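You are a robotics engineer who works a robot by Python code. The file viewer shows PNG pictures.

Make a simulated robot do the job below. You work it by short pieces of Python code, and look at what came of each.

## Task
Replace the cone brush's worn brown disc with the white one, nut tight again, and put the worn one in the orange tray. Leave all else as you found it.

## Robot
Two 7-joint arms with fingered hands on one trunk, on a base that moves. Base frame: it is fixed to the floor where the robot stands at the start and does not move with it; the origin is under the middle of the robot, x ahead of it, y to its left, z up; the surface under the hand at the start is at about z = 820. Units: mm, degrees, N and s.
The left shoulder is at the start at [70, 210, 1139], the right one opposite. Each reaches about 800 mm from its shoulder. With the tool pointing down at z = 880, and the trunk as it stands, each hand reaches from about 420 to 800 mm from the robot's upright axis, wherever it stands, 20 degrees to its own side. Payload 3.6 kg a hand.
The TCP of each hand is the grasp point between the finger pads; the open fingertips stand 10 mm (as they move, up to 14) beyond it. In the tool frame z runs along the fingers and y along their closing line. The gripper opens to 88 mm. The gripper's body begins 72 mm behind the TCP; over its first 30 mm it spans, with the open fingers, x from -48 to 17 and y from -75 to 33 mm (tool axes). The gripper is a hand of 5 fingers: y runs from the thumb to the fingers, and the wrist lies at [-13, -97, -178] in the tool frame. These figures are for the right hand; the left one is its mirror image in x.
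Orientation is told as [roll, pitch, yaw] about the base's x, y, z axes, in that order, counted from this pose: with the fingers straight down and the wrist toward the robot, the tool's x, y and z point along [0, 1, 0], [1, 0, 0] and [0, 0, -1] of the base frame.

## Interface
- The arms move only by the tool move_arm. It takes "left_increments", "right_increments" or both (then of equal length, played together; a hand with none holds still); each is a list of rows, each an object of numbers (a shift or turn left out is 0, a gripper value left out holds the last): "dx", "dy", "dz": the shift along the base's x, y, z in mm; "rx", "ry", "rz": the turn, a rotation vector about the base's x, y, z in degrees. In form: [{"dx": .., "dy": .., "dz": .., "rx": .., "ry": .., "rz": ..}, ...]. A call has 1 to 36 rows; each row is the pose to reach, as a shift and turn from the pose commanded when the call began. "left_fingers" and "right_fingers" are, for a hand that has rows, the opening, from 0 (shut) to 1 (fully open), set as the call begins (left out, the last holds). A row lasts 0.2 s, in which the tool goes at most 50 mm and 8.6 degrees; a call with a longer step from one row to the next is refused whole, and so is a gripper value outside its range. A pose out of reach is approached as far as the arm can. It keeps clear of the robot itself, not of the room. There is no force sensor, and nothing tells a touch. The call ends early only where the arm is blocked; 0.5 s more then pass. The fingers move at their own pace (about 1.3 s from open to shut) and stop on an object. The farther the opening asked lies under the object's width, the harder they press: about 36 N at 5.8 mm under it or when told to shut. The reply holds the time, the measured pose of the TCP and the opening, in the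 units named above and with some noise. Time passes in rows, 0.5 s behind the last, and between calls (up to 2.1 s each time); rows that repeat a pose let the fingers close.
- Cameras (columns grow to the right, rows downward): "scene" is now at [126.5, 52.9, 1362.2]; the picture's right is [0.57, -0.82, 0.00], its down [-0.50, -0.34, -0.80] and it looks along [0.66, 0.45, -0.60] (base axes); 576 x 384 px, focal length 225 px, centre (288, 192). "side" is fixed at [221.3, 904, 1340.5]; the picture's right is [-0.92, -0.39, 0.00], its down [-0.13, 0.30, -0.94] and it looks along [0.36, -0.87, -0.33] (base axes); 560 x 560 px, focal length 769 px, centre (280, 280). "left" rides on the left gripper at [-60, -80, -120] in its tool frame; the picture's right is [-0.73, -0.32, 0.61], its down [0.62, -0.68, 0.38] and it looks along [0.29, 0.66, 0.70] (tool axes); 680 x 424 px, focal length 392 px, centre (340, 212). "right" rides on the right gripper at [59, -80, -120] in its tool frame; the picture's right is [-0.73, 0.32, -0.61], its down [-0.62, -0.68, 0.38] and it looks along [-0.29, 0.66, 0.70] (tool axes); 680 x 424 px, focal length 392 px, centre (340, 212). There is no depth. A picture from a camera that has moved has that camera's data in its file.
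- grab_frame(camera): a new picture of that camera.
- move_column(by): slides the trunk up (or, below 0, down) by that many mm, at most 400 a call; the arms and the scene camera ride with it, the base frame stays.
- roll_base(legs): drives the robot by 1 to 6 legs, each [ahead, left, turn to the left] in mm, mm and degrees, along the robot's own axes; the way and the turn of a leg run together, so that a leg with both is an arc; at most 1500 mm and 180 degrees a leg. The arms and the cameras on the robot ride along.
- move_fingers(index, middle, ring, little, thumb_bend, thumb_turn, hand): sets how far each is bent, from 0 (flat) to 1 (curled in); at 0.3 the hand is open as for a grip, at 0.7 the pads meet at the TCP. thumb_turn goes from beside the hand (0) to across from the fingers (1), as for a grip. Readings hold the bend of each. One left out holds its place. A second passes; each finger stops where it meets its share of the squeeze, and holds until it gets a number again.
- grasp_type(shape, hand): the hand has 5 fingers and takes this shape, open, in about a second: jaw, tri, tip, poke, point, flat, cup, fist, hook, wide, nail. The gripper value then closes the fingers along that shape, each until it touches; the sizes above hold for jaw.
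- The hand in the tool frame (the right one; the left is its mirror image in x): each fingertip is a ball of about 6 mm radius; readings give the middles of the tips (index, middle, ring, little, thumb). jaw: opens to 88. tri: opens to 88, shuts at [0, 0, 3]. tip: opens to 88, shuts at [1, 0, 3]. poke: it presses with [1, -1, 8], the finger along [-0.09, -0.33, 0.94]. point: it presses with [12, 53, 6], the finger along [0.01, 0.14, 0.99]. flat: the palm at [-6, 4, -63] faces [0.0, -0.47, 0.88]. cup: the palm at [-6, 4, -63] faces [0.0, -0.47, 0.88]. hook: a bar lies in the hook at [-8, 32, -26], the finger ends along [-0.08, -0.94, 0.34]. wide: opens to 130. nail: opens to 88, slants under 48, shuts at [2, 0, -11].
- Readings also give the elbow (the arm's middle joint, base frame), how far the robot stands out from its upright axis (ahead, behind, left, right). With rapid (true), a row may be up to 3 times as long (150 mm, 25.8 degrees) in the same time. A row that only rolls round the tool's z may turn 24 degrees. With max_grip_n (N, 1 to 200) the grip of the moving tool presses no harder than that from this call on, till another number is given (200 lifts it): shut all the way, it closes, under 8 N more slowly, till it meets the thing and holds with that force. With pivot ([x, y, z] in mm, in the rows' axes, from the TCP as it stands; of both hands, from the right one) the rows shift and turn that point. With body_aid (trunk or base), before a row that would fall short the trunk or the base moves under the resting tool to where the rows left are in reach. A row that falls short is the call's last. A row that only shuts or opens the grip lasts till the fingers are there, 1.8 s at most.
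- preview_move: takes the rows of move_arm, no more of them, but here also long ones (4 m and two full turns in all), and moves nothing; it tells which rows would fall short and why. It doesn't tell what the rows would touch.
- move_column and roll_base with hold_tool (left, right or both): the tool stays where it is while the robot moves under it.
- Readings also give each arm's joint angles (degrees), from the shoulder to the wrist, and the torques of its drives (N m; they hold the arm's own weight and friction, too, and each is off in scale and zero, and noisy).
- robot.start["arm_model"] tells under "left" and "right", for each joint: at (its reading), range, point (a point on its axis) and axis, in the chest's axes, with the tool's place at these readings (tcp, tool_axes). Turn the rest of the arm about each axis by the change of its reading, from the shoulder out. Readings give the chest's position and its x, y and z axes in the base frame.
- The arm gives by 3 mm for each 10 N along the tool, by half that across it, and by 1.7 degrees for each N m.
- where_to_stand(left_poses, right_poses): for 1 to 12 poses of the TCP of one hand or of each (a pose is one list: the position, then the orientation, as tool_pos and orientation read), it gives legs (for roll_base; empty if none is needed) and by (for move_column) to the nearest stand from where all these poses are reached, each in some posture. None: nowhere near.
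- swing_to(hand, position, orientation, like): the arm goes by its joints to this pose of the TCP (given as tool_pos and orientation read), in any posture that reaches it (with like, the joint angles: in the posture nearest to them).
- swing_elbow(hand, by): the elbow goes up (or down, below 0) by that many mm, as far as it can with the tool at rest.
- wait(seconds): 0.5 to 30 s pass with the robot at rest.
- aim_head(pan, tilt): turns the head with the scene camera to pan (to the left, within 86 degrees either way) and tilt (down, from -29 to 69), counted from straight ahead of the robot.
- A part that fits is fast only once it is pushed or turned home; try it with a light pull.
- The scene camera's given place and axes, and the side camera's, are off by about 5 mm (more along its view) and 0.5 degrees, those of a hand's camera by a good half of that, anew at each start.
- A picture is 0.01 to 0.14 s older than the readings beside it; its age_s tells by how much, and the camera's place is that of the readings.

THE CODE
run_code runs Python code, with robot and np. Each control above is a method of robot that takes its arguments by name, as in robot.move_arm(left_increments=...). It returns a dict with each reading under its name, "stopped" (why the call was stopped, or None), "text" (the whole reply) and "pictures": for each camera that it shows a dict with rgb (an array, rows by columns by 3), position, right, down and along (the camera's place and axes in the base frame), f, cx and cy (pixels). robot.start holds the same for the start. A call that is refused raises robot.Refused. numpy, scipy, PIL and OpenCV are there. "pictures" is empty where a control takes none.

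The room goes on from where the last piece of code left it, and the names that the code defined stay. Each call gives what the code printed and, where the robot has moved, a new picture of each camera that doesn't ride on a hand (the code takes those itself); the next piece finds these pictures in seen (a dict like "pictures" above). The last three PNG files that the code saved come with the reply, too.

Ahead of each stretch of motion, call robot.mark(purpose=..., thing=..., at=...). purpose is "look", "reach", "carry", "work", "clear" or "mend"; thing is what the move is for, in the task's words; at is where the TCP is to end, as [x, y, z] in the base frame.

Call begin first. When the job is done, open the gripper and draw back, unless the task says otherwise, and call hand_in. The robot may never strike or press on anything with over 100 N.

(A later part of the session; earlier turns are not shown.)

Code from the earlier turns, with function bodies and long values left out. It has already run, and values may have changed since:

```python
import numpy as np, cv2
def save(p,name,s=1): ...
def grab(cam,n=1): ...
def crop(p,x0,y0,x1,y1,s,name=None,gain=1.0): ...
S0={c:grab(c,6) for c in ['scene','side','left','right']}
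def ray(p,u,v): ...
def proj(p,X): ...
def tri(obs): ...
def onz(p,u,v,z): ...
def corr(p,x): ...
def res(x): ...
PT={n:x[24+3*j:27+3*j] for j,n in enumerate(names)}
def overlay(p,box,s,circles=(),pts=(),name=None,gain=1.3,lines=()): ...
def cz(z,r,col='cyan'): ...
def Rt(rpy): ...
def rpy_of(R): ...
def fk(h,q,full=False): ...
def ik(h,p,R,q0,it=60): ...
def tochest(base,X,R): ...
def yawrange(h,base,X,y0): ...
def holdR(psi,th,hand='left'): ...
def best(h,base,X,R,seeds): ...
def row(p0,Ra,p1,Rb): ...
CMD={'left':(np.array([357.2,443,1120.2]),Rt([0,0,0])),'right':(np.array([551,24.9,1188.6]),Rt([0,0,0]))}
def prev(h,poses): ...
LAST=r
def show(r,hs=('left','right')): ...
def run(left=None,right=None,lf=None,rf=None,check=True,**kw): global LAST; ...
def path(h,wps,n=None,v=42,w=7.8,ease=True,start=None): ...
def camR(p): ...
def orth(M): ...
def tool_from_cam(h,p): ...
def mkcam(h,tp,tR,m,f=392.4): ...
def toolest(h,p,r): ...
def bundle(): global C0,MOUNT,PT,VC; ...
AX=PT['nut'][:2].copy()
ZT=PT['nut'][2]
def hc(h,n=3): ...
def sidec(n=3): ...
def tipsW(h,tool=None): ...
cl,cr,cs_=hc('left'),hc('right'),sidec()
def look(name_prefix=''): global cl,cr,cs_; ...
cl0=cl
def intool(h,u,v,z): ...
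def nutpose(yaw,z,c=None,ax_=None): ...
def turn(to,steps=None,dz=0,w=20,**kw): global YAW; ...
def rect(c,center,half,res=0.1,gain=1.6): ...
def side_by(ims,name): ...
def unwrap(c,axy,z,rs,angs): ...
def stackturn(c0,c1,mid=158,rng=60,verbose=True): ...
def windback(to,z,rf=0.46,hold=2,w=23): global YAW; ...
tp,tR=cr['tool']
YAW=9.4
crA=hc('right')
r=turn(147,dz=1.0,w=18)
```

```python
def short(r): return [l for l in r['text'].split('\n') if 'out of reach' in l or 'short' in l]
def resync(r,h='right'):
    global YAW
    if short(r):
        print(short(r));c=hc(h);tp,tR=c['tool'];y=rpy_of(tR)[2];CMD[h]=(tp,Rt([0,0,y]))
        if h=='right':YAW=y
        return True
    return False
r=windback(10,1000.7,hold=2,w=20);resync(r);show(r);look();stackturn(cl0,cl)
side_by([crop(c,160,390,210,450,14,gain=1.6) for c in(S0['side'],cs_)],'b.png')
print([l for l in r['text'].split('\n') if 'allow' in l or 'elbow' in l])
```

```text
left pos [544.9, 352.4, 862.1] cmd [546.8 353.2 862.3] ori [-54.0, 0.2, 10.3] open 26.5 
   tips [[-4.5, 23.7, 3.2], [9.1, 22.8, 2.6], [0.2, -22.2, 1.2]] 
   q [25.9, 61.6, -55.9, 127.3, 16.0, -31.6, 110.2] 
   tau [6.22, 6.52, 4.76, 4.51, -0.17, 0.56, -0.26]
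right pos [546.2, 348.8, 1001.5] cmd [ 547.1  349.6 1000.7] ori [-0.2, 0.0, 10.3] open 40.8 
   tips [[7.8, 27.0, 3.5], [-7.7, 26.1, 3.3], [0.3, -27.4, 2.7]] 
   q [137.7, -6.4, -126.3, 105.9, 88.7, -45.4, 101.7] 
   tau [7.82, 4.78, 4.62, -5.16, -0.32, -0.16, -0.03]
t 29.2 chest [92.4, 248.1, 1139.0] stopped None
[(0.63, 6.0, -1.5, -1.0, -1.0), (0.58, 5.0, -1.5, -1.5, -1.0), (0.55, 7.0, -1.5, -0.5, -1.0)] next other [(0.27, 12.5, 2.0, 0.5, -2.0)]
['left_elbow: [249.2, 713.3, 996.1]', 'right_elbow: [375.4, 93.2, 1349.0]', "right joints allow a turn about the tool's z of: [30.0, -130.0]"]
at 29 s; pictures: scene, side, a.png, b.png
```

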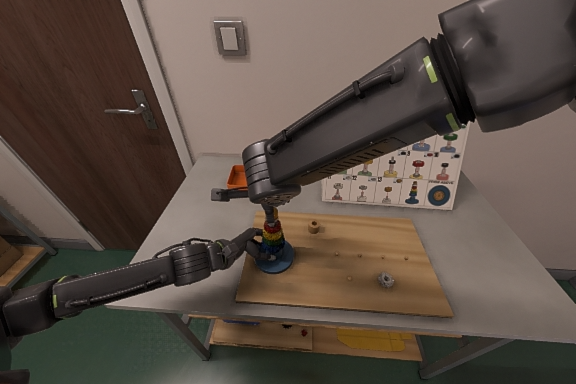

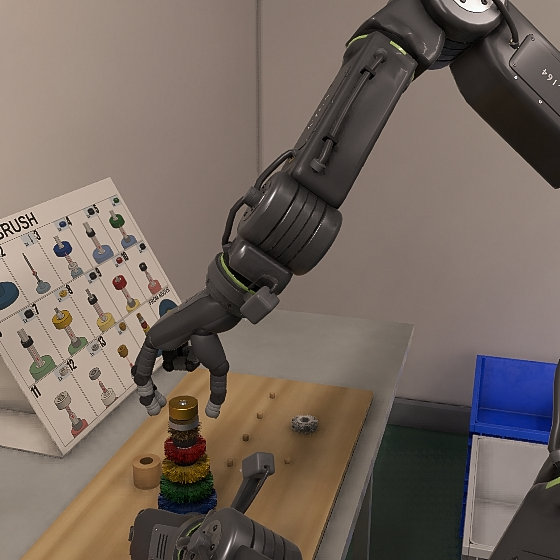

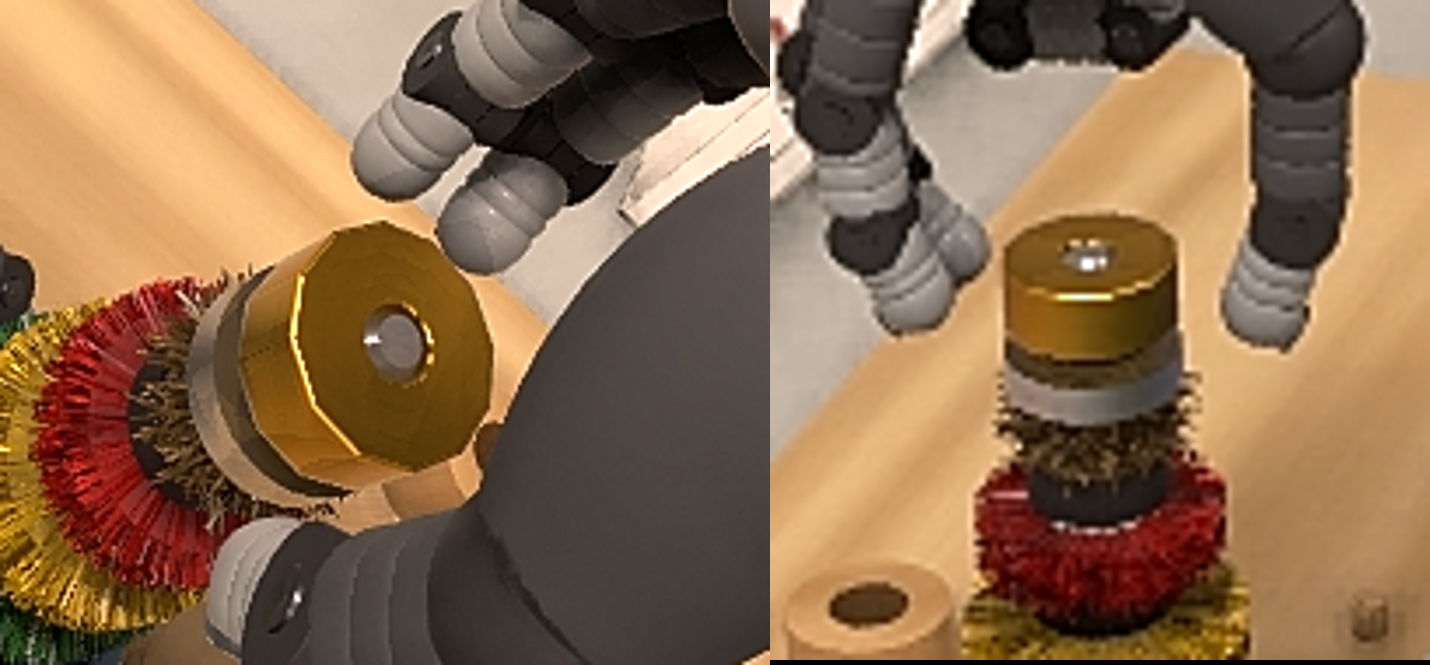

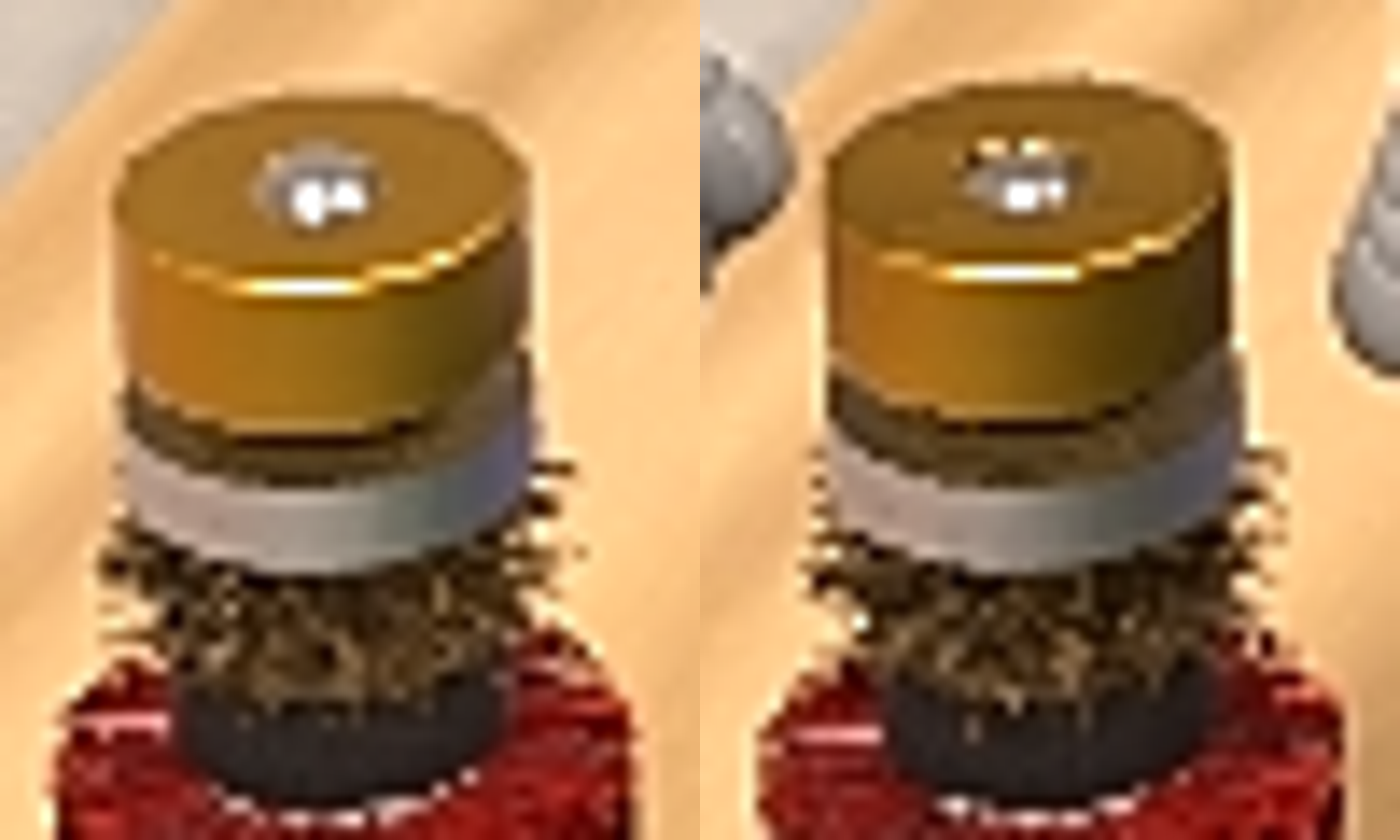

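```python
TOT=302.
def zgrip(): return 999.8+TOT/360*1.25
def stroke(top=147,pull=2.5):
    global TOT,crA
    run(None,[nutpose(YAW,zgrip())],rf=0,max_grip_n=15);crA=hc('right');y0=YAW
    r=turn(top,dz=pull,w=19);resync(r);TOT+=YAW-y0;show(r);look();print('total',TOT)
    side_by([crop(c,250,240,370,350,5.8,gain=1.5) for c in(crA,cr)],'b.png')
robot.mark(purpose='work',thing='nut',at=[*map(float,AX),1003.])
stroke()
```

```text
left pos [545.7, 351.6, 864.0] cmd [546.8 353.2 862.3] ori [-54.1, 0.2, 10.2] open 26.7 
   tips [[-4.5, 23.7, 3.2], [11.2, 23.3, 2.8], [2.5, -22.3, 2.0]] 
   q [26.2, 61.8, -56.0, 127.6, 16.4, -31.8, 110.1] 
   tau [4.56, 7.78, 3.75, 2.73, -0.2, 0.02, -0.37]
right pos [549.1, 351.9, 1003.6] cmd [ 548.2  351.6 1003.3] ori [-0.1, -0.1, 147.1] open 16.3 
   tips [[7.7, 15.0, 4.6], [-7.1, 14.0, 3.0], [-0.2, -17.8, 2.3]] 
   q [110.3, -4.0, -117.3, 60.4, 160.1, -80.4, -99.0] 
   tau [13.92, 2.35, 6.47, -4.42, 0.34, -0.22, -0.09]
t 33.2 chest [94.2, 248.4, 1137.8] stopped None
total 439.0
at 33 s; pictures: scene, side, a.png, b.png
```

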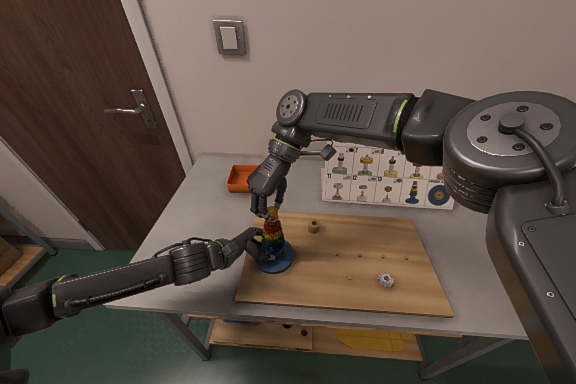

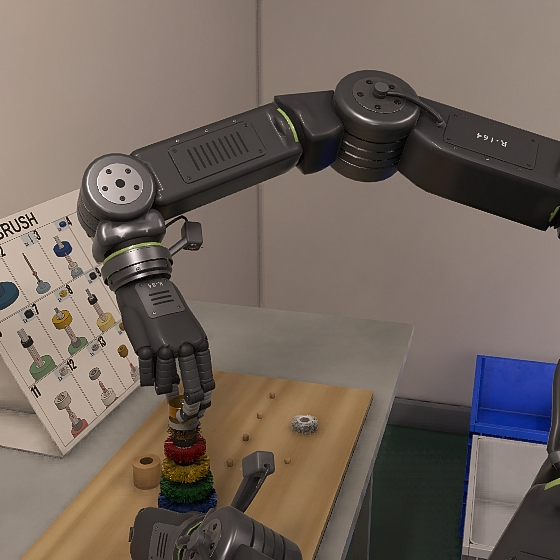

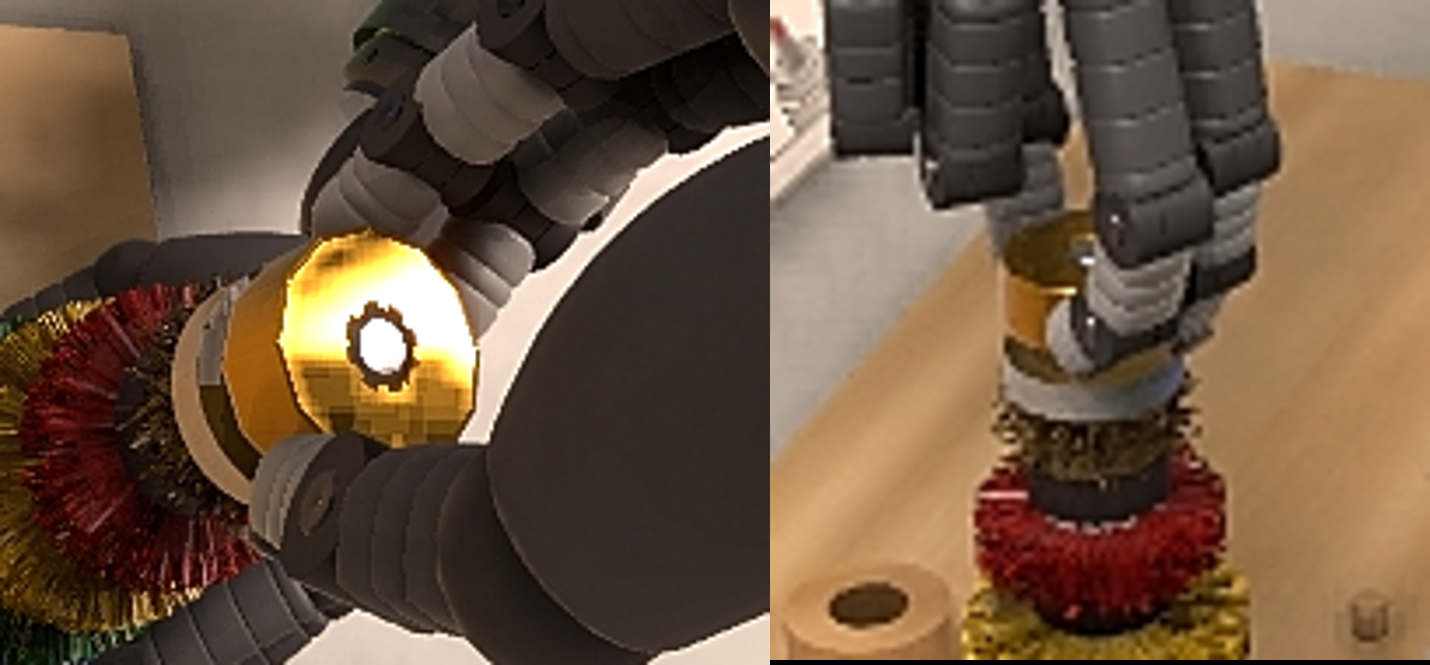

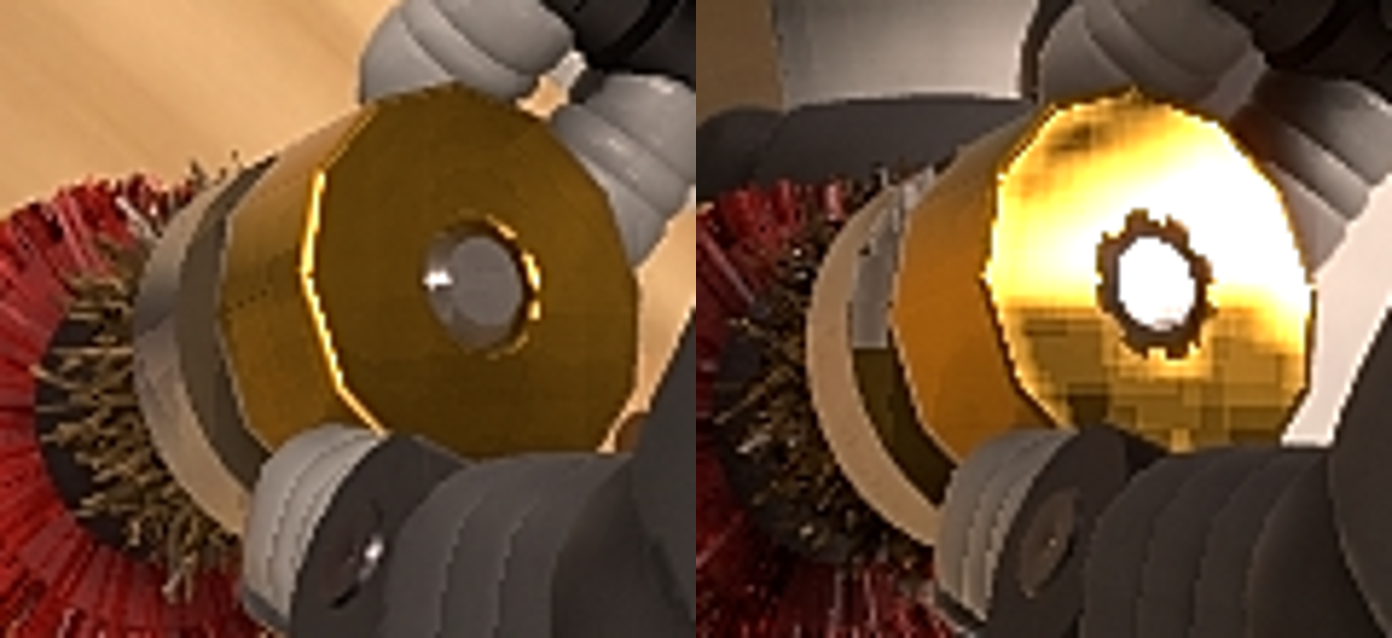

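```python
def cycle(back=-8):
    global csW
    r=windback(back,zgrip(),hold=2,w=20);resync(r);show(r,['right']);csW=sidec();c=hc('left');stackturn(cl0,c)
    side_by([crop(c,160,390,210,450,10,gain=1.6) for c in(S0['side'],csW)],'c.png')
    stroke(pull=2.2)
cycle()
```

```text
right pos [546.2, 349.9, 1001.5] cmd [ 546.7  349.7 1001.3] ori [0.0, 0.2, -8.0] open 40.9 
   tips [[6.6, 26.3, 2.9], [-8.6, 25.9, 2.7], [0.7, -26.5, 2.6]] 
   q [127.7, -5.4, -116.2, 101.1, 87.2, -68.6, 113.1] 
   tau [8.84, 3.92, 6.07, -4.44, -0.42, -0.32, 0.05]
t 37.1 chest [93.3, 247.4, 1138.9] stopped None
[(0.58, 4.5, -2.0, -1.0, 0.0), (0.57, 6.0, -1.5, -0.5, 0.0), (0.56, 5.0, -1.5, -1.0, 0.0)] next other [(0.25, 11.0, 3.0, -0.5, -2.0)]
left pos [545.6, 351.9, 864.0] cmd [546.8 353.2 862.3] ori [-53.9, 0.1, 10.1] open 26.6 
   tips [[-4.5, 23.7, 3.2], [11.2, 23.3, 2.8], [2.5, -22.3, 2.0]] 
   q [26.2, 61.8, -56.1, 127.4, 16.4, -31.5, 110.0] 
   tau [4.38, 7.39, 3.4, 3.11, -0.1, 0.08, -0.35]
right pos [548.9, 351.6, 1003.0] cmd [ 548.2  351.6 1003.5] ori [-0.3, -0.2, 147.1] open 19.0 
   tips [[7.4, 15.0, 3.1], [-7.6, 14.0, 3.2], [0.1, -16.9, 1.9]] 
   q [110.3, -4.2, -117.6, 60.2, 160.5, -80.3, -99.4] 
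   tau [13.17, 2.1, 5.7, -4.37, 0.14, 0.15, -0.09]
t 41.3 chest [93.4, 247.3, 1138.6] stopped None
total 594.0
at 41 s; pictures: scene, side, c.png, a.png, b.png
```

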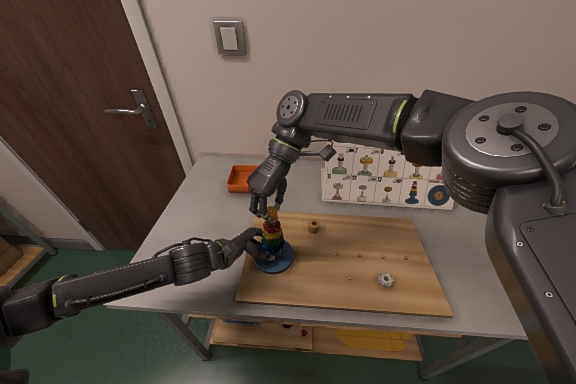

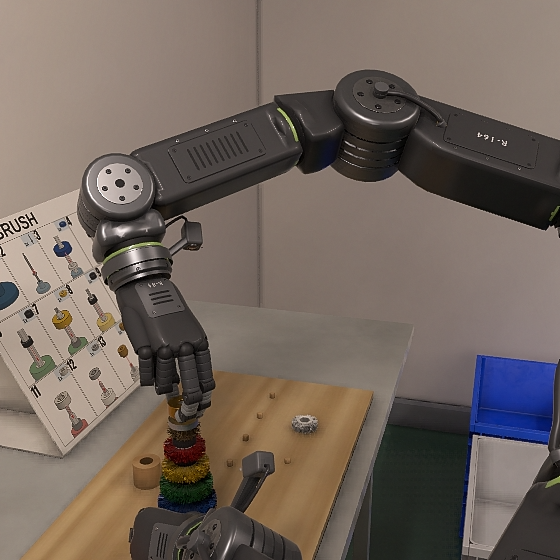

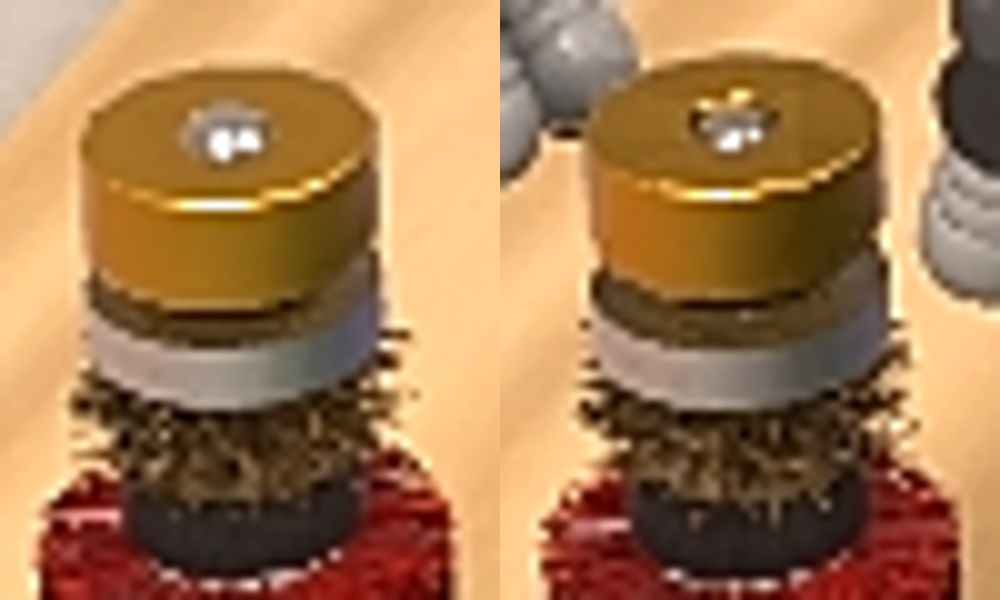

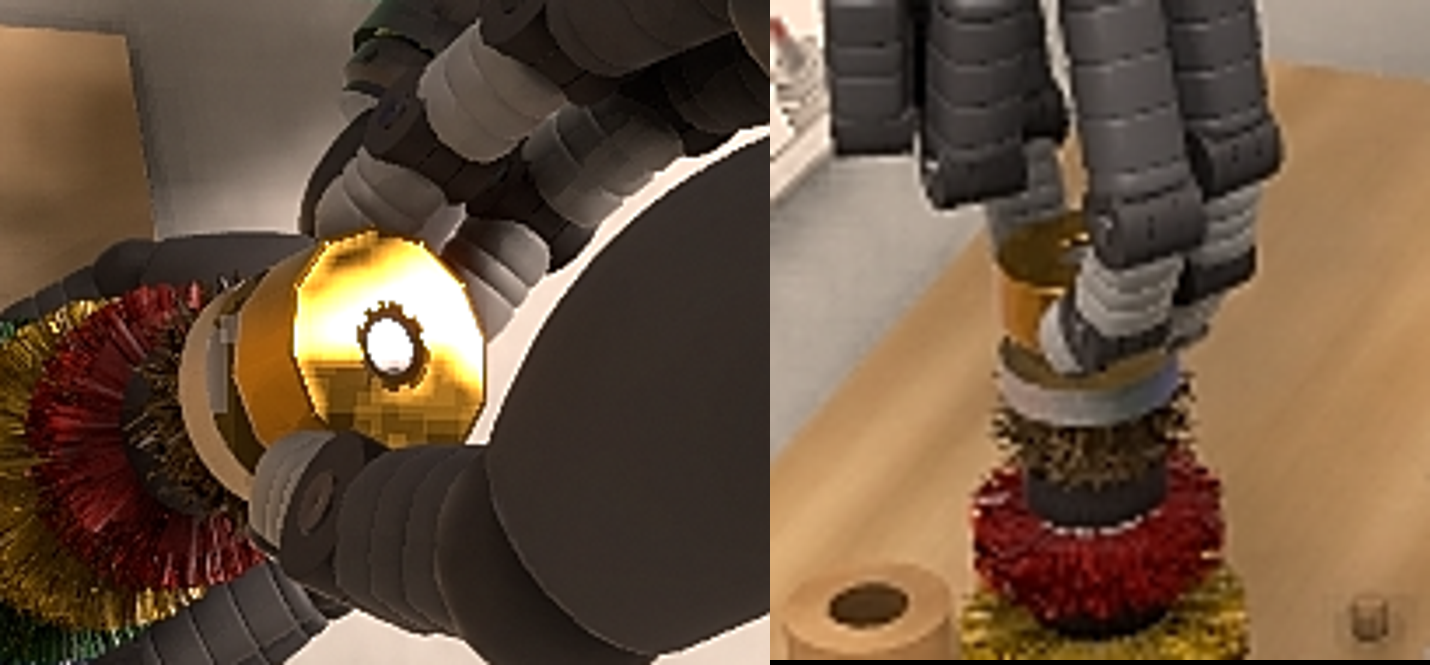

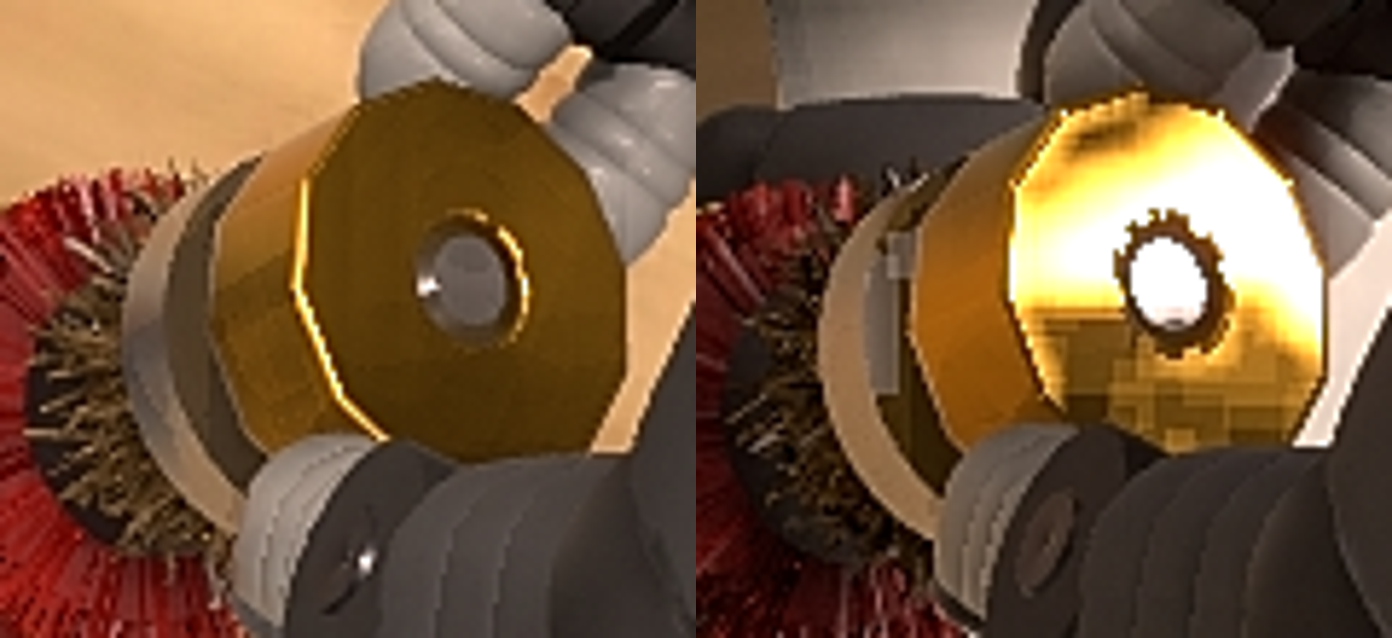

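```python
r=windback(-8,zgrip(),hold=2,w=20);resync(r);show(r,['right']);csW2=sidec();look()
side_by([crop(c,165,390,203,440,12,gain=1.6) for c in(S0['side'],csW,csW2)],'c.png')
```

```text
right pos [547.4, 349.8, 1003.1] cmd [ 546.7  349.7 1001.9] ori [-0.2, 0.4, -7.8] open 40.5 
   tips [[7.4, 26.2, 4.2], [-7.1, 26.0, 3.3], [0.7, -27.5, 3.4]] 
   q [126.2, -4.7, -114.8, 100.8, 86.0, -70.4, 112.5] 
   tau [9.06, 3.36, 5.72, -3.91, -0.44, -0.33, 0.0]
t 45.2 chest [95.2, 248.8, 1139.2] stopped None
at 45 s; pictures: scene, side, a.png, b.png, c.png
```

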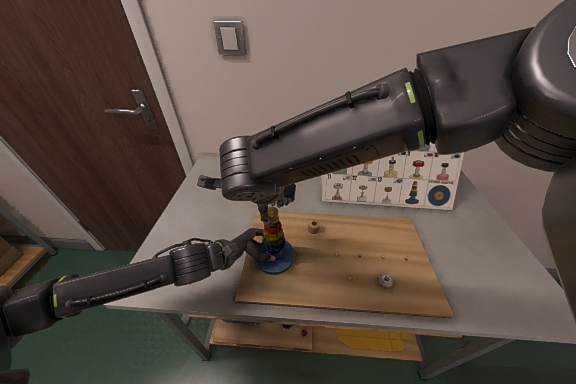

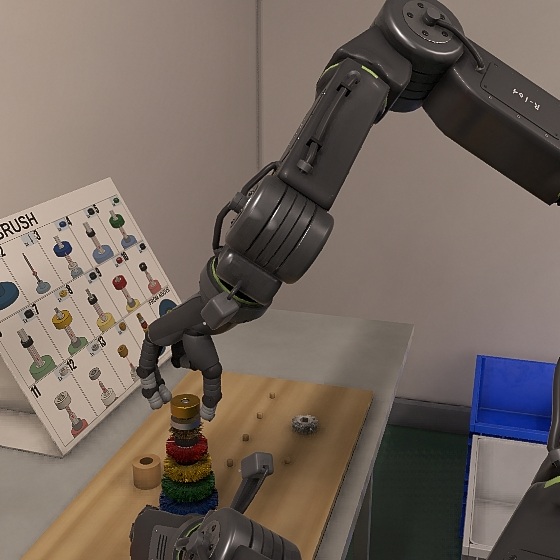

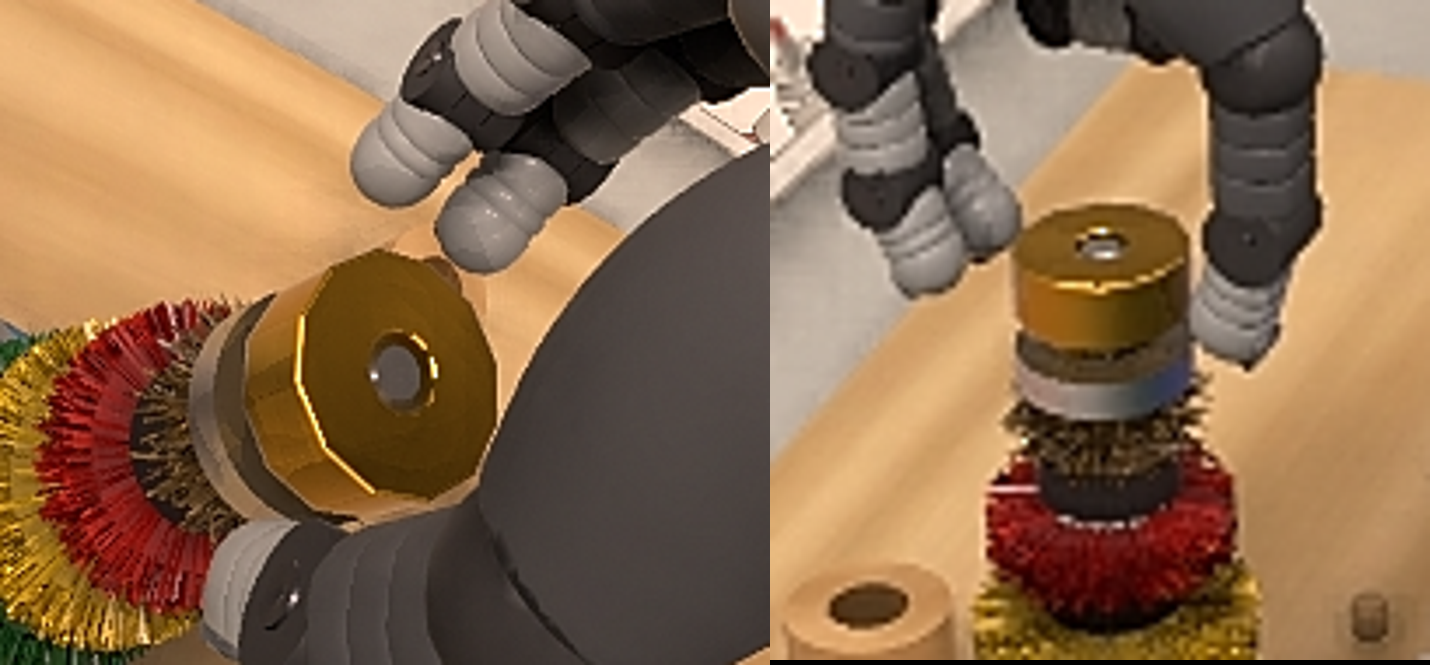

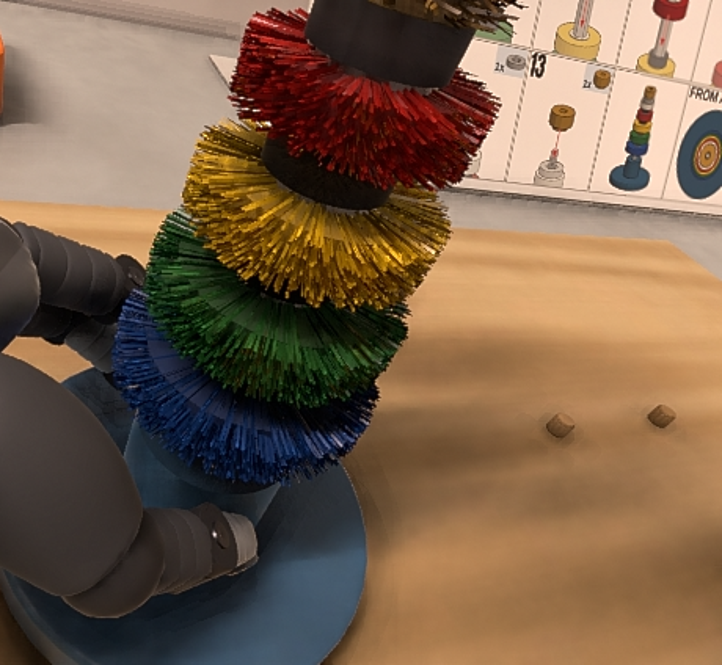

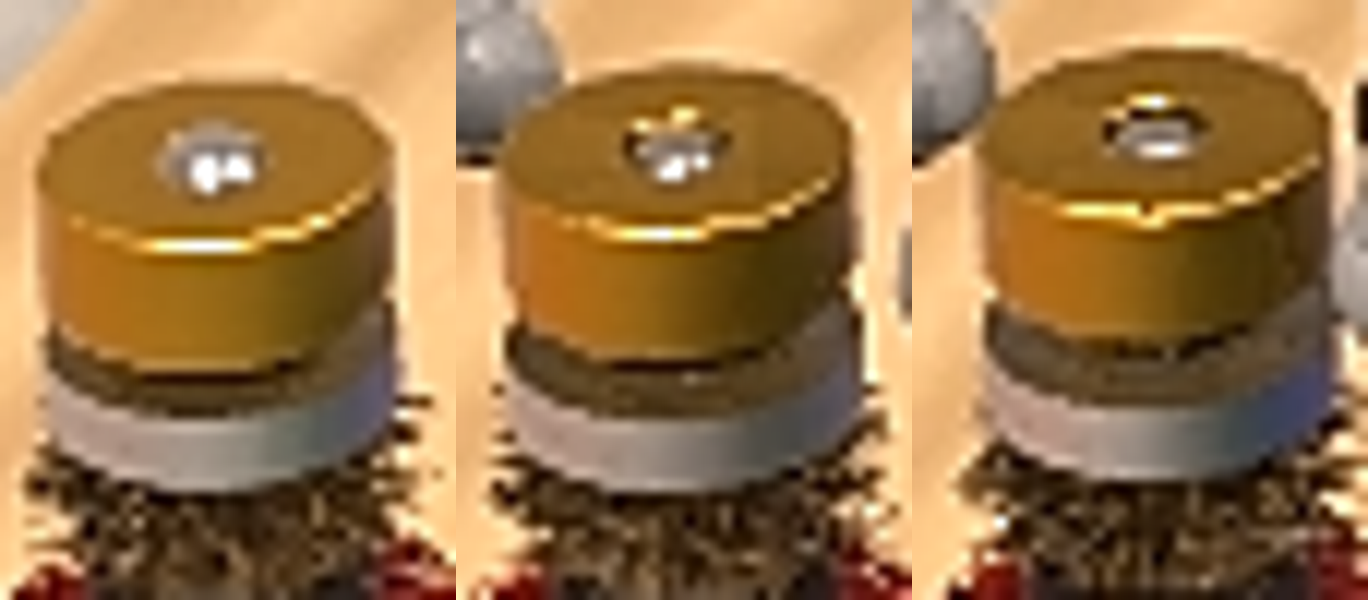

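```python
show(LAST,['left'])
X,e=tri([(cr,333.7,296.3),(cs_,185.25,400.7)]);print(X,e, 'ref',tri([(cr,333.7,296.3),(cs_,185.25-0.3,400.7-0.5)]))
ax=X[:2]
overlay(cl,(220,0,560,424),2.6,[cz(844,52),cz(844,20,'red'),cz(874,20,'red'),cz(ZT-41,11.5,'white'),cz(ZT-61,11.5,'white')],[(PT['peg1'],'red')],name='a.png')
overlay(cr,(120,230,400,424),4,[cz(X[2],14),cz(ZT-21,14,'lime'),cz(ZT-41,11.5,'white'),cz(844,52)],name='b.png')
overlay(cs_,(140,385,240,520),7,[cz(X[2],14),cz(ZT-21,14,'lime'),cz(ZT-41,11.5,'white'),cz(ZT-101,29,'red')],name='c.png')
```

```text
left pos [546.0, 352.1, 861.3] cmd [546.8 353.2 862.3] ori [-53.7, 0.9, 10.2] open 24.2 
   tips [[-14.2, 20.5, 3.2], [4.2, 22.5, 3.1], [1.0, -22.8, 2.1]] 
   q [26.5, 61.7, -56.5, 127.3, 17.1, -31.8, 109.9] 
   tau [7.15, 7.24, 5.83, 4.48, -0.76, 0.49, -0.46]
t 45.2 chest [95.2, 248.8, 1139.2] stopped None
[ 546.  348. 1003.] [0.2, 0.2] ref (array([ 545.8,  348.5, 1003.7]), [0.4, 0.4])
at 45 s; pictures: a.png, b.png, c.png
```

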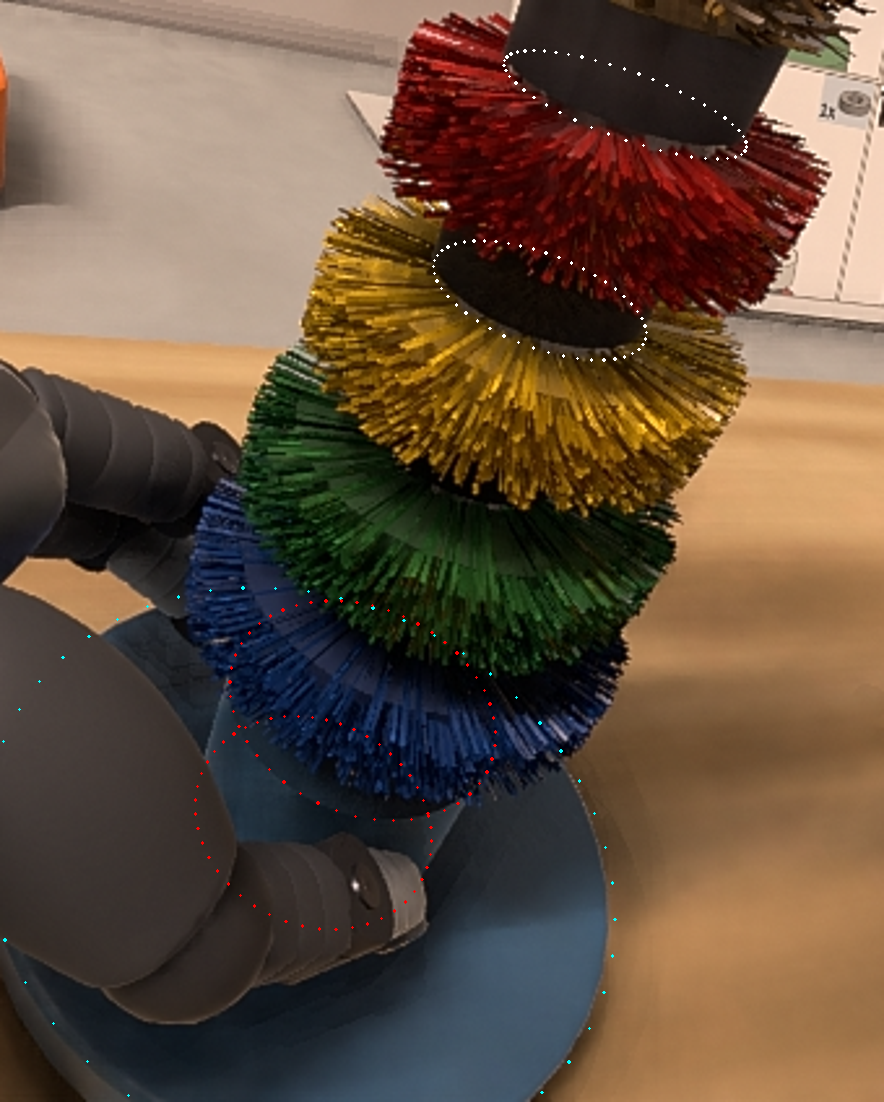

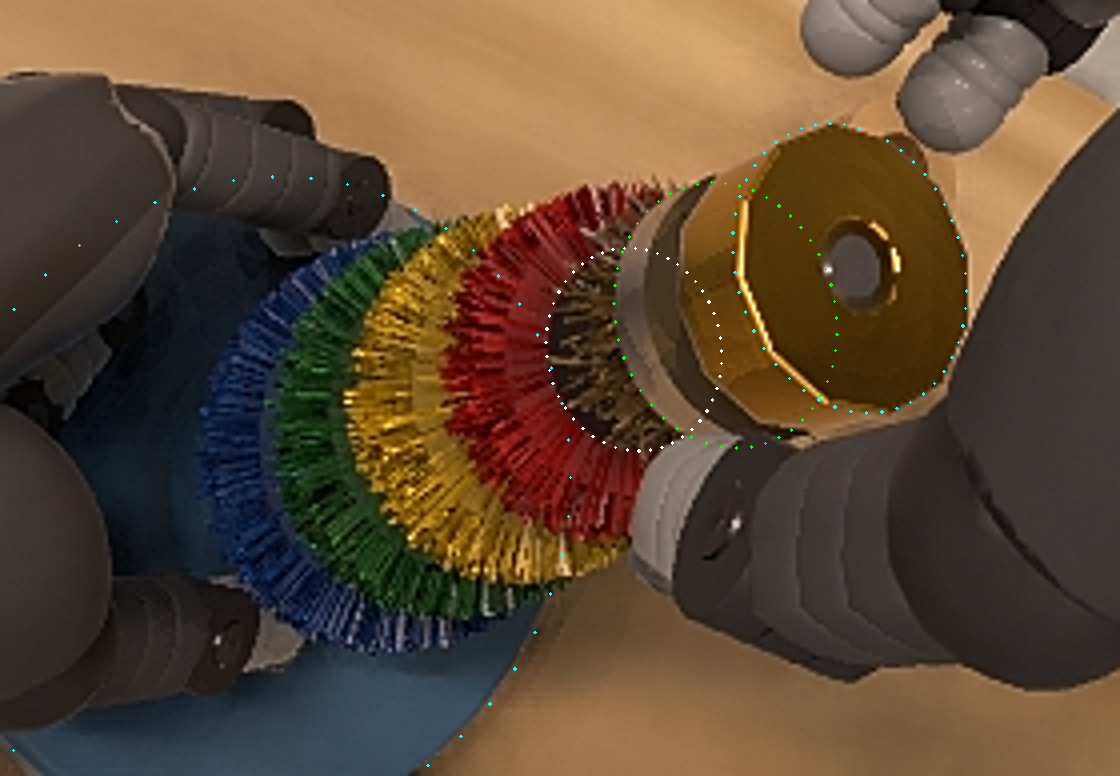

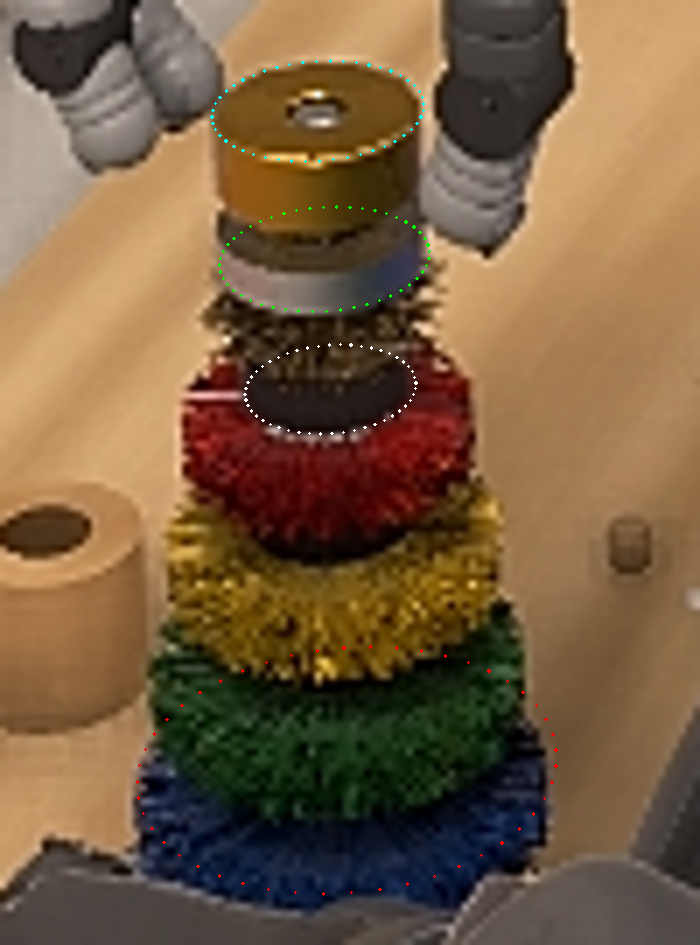

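```python
robot.mark(purpose='work',thing='nut',at=[546.,348.,1002.])
r=run([CMD['left']]*2,[nutpose(YAW,zgrip(),ax_=[546.3,349])]*2,lf=0,max_grip_n=12);show(r);look()
def nutcen(c,guess,z,rad=13.75):
    pass
side_by([crop(cs_,160,385,210,445,12,gain=1.6),crop(cr,280,240,380,340,7.2,gain=1.6)],'c.png')
```

```text
left pos [545.5, 351.1, 863.0] cmd [546.8 353.2 862.3] ori [-53.9, 0.1, 9.8] open 31.3 
   tips [[-6.0, 23.4, 3.0], [6.6, 23.0, 2.6], [1.7, -24.2, 1.6]] 
   q [26.3, 61.7, -56.3, 127.2, 16.4, -31.3, 109.9] 
   tau [5.45, 6.85, 5.32, 3.48, -0.33, 0.17, -0.18]
right pos [545.7, 348.1, 1001.7] cmd [ 545.7  347.9 1001.9] ori [-0.3, 0.3, -7.8] open 40.5 
   tips [[7.4, 26.2, 4.2], [-7.1, 26.0, 3.3], [0.7, -27.5, 3.4]] 
   q [125.2, -3.9, -113.8, 101.3, 85.0, -71.7, 112.5] 
   tau [9.64, 4.45, 5.34, -4.19, -0.4, -0.2, -0.02]
t 46.3 chest [94.9, 248.4, 1138.8] stopped None
at 46 s; pictures: scene, side, a.png, b.png, c.png
```

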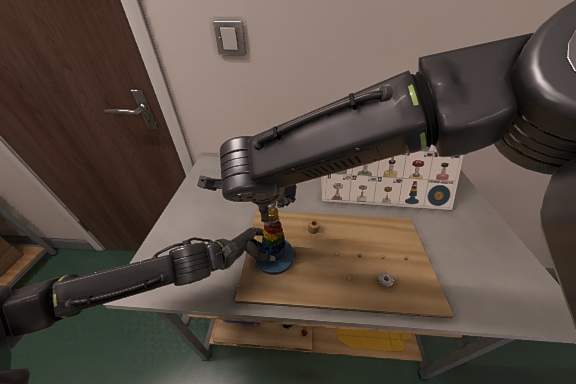

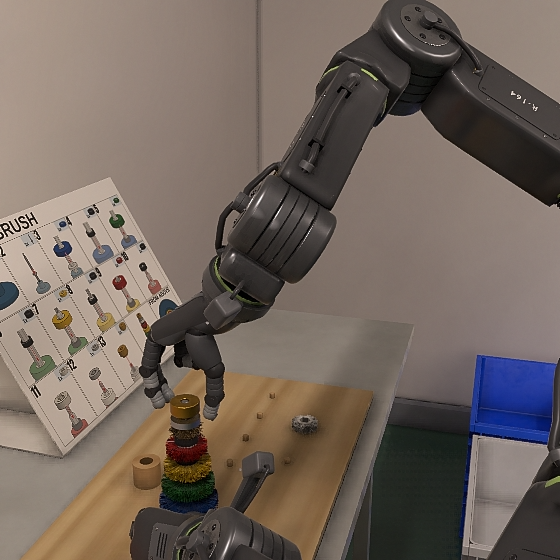

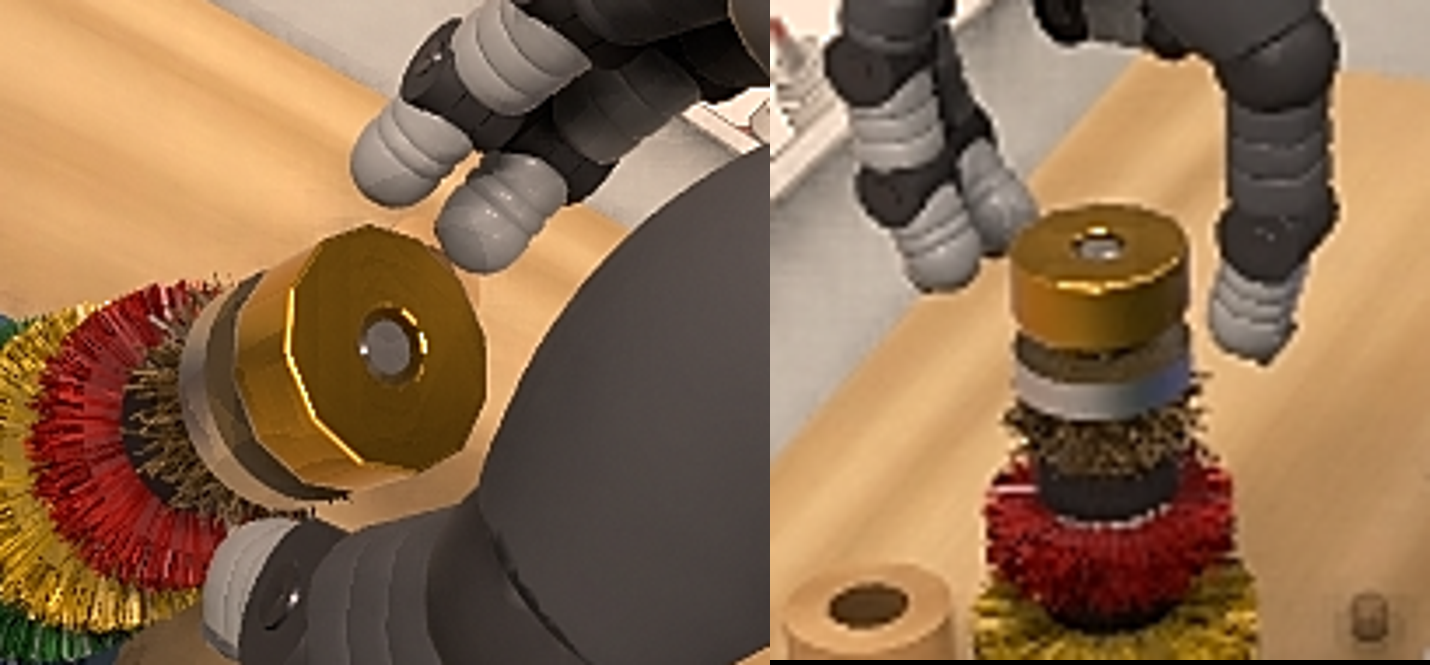

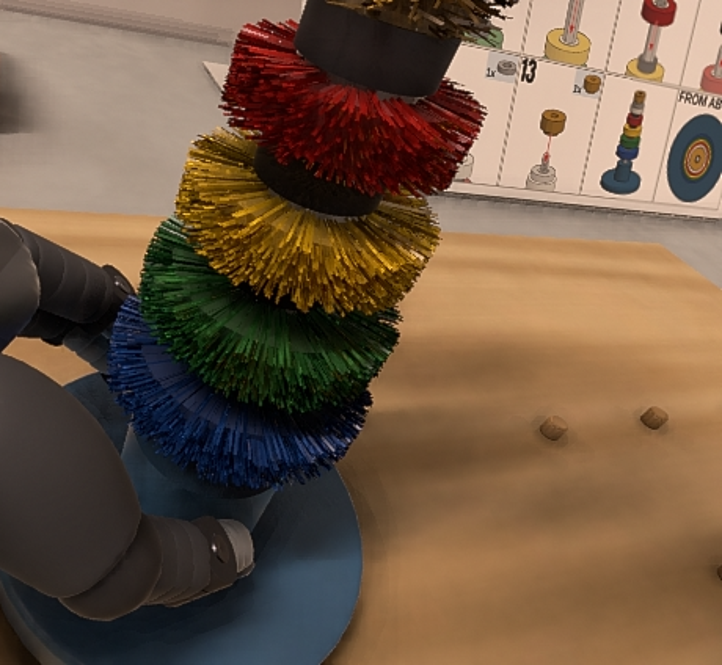

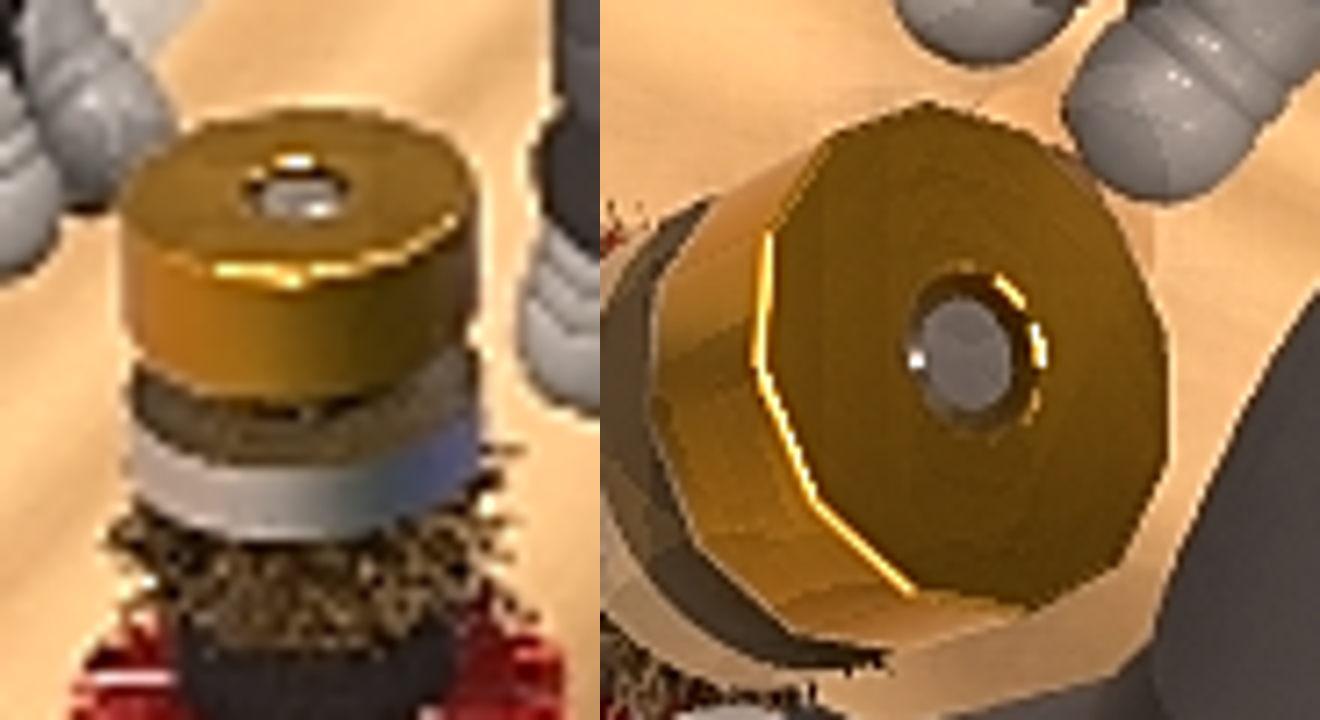

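```python
AX0=AX.copy();AX=np.array([546.3,348.9])
robot.mark(purpose='work',thing='nut',at=[*map(float,AX),1005.])
stroke(pull=3.0)
```

```text
left pos [546.2, 352.7, 862.9] cmd [546.8 353.2 862.3] ori [-53.9, -0.1, 9.9] open 32.0 
   tips [[-5.9, 22.6, 4.8], [7.0, 23.1, 3.3], [0.8, -24.2, 1.7]] 
   q [26.0, 61.8, -56.2, 127.2, 16.0, -31.1, 109.9] 
   tau [5.55, 6.28, 5.04, 3.57, -0.13, 0.2, -0.09]
right pos [547.1, 350.1, 1003.2] cmd [ 547.3  349.7 1004.9] ori [0.1, 0.1, 147.3] open 16.9 
   tips [[8.1, 14.8, 3.5], [-7.2, 15.0, 3.2], [0.1, -17.0, 3.0]] 
   q [110.7, -4.0, -117.7, 60.7, 160.4, -80.4, -99.2] 
   tau [13.59, 2.66, 6.4, -4.62, 0.26, -0.32, 0.0]
t 50.6 chest [94.3, 249.0, 1138.2] stopped None
total 749.0
at 51 s; pictures: scene, side, a.png, b.png
```

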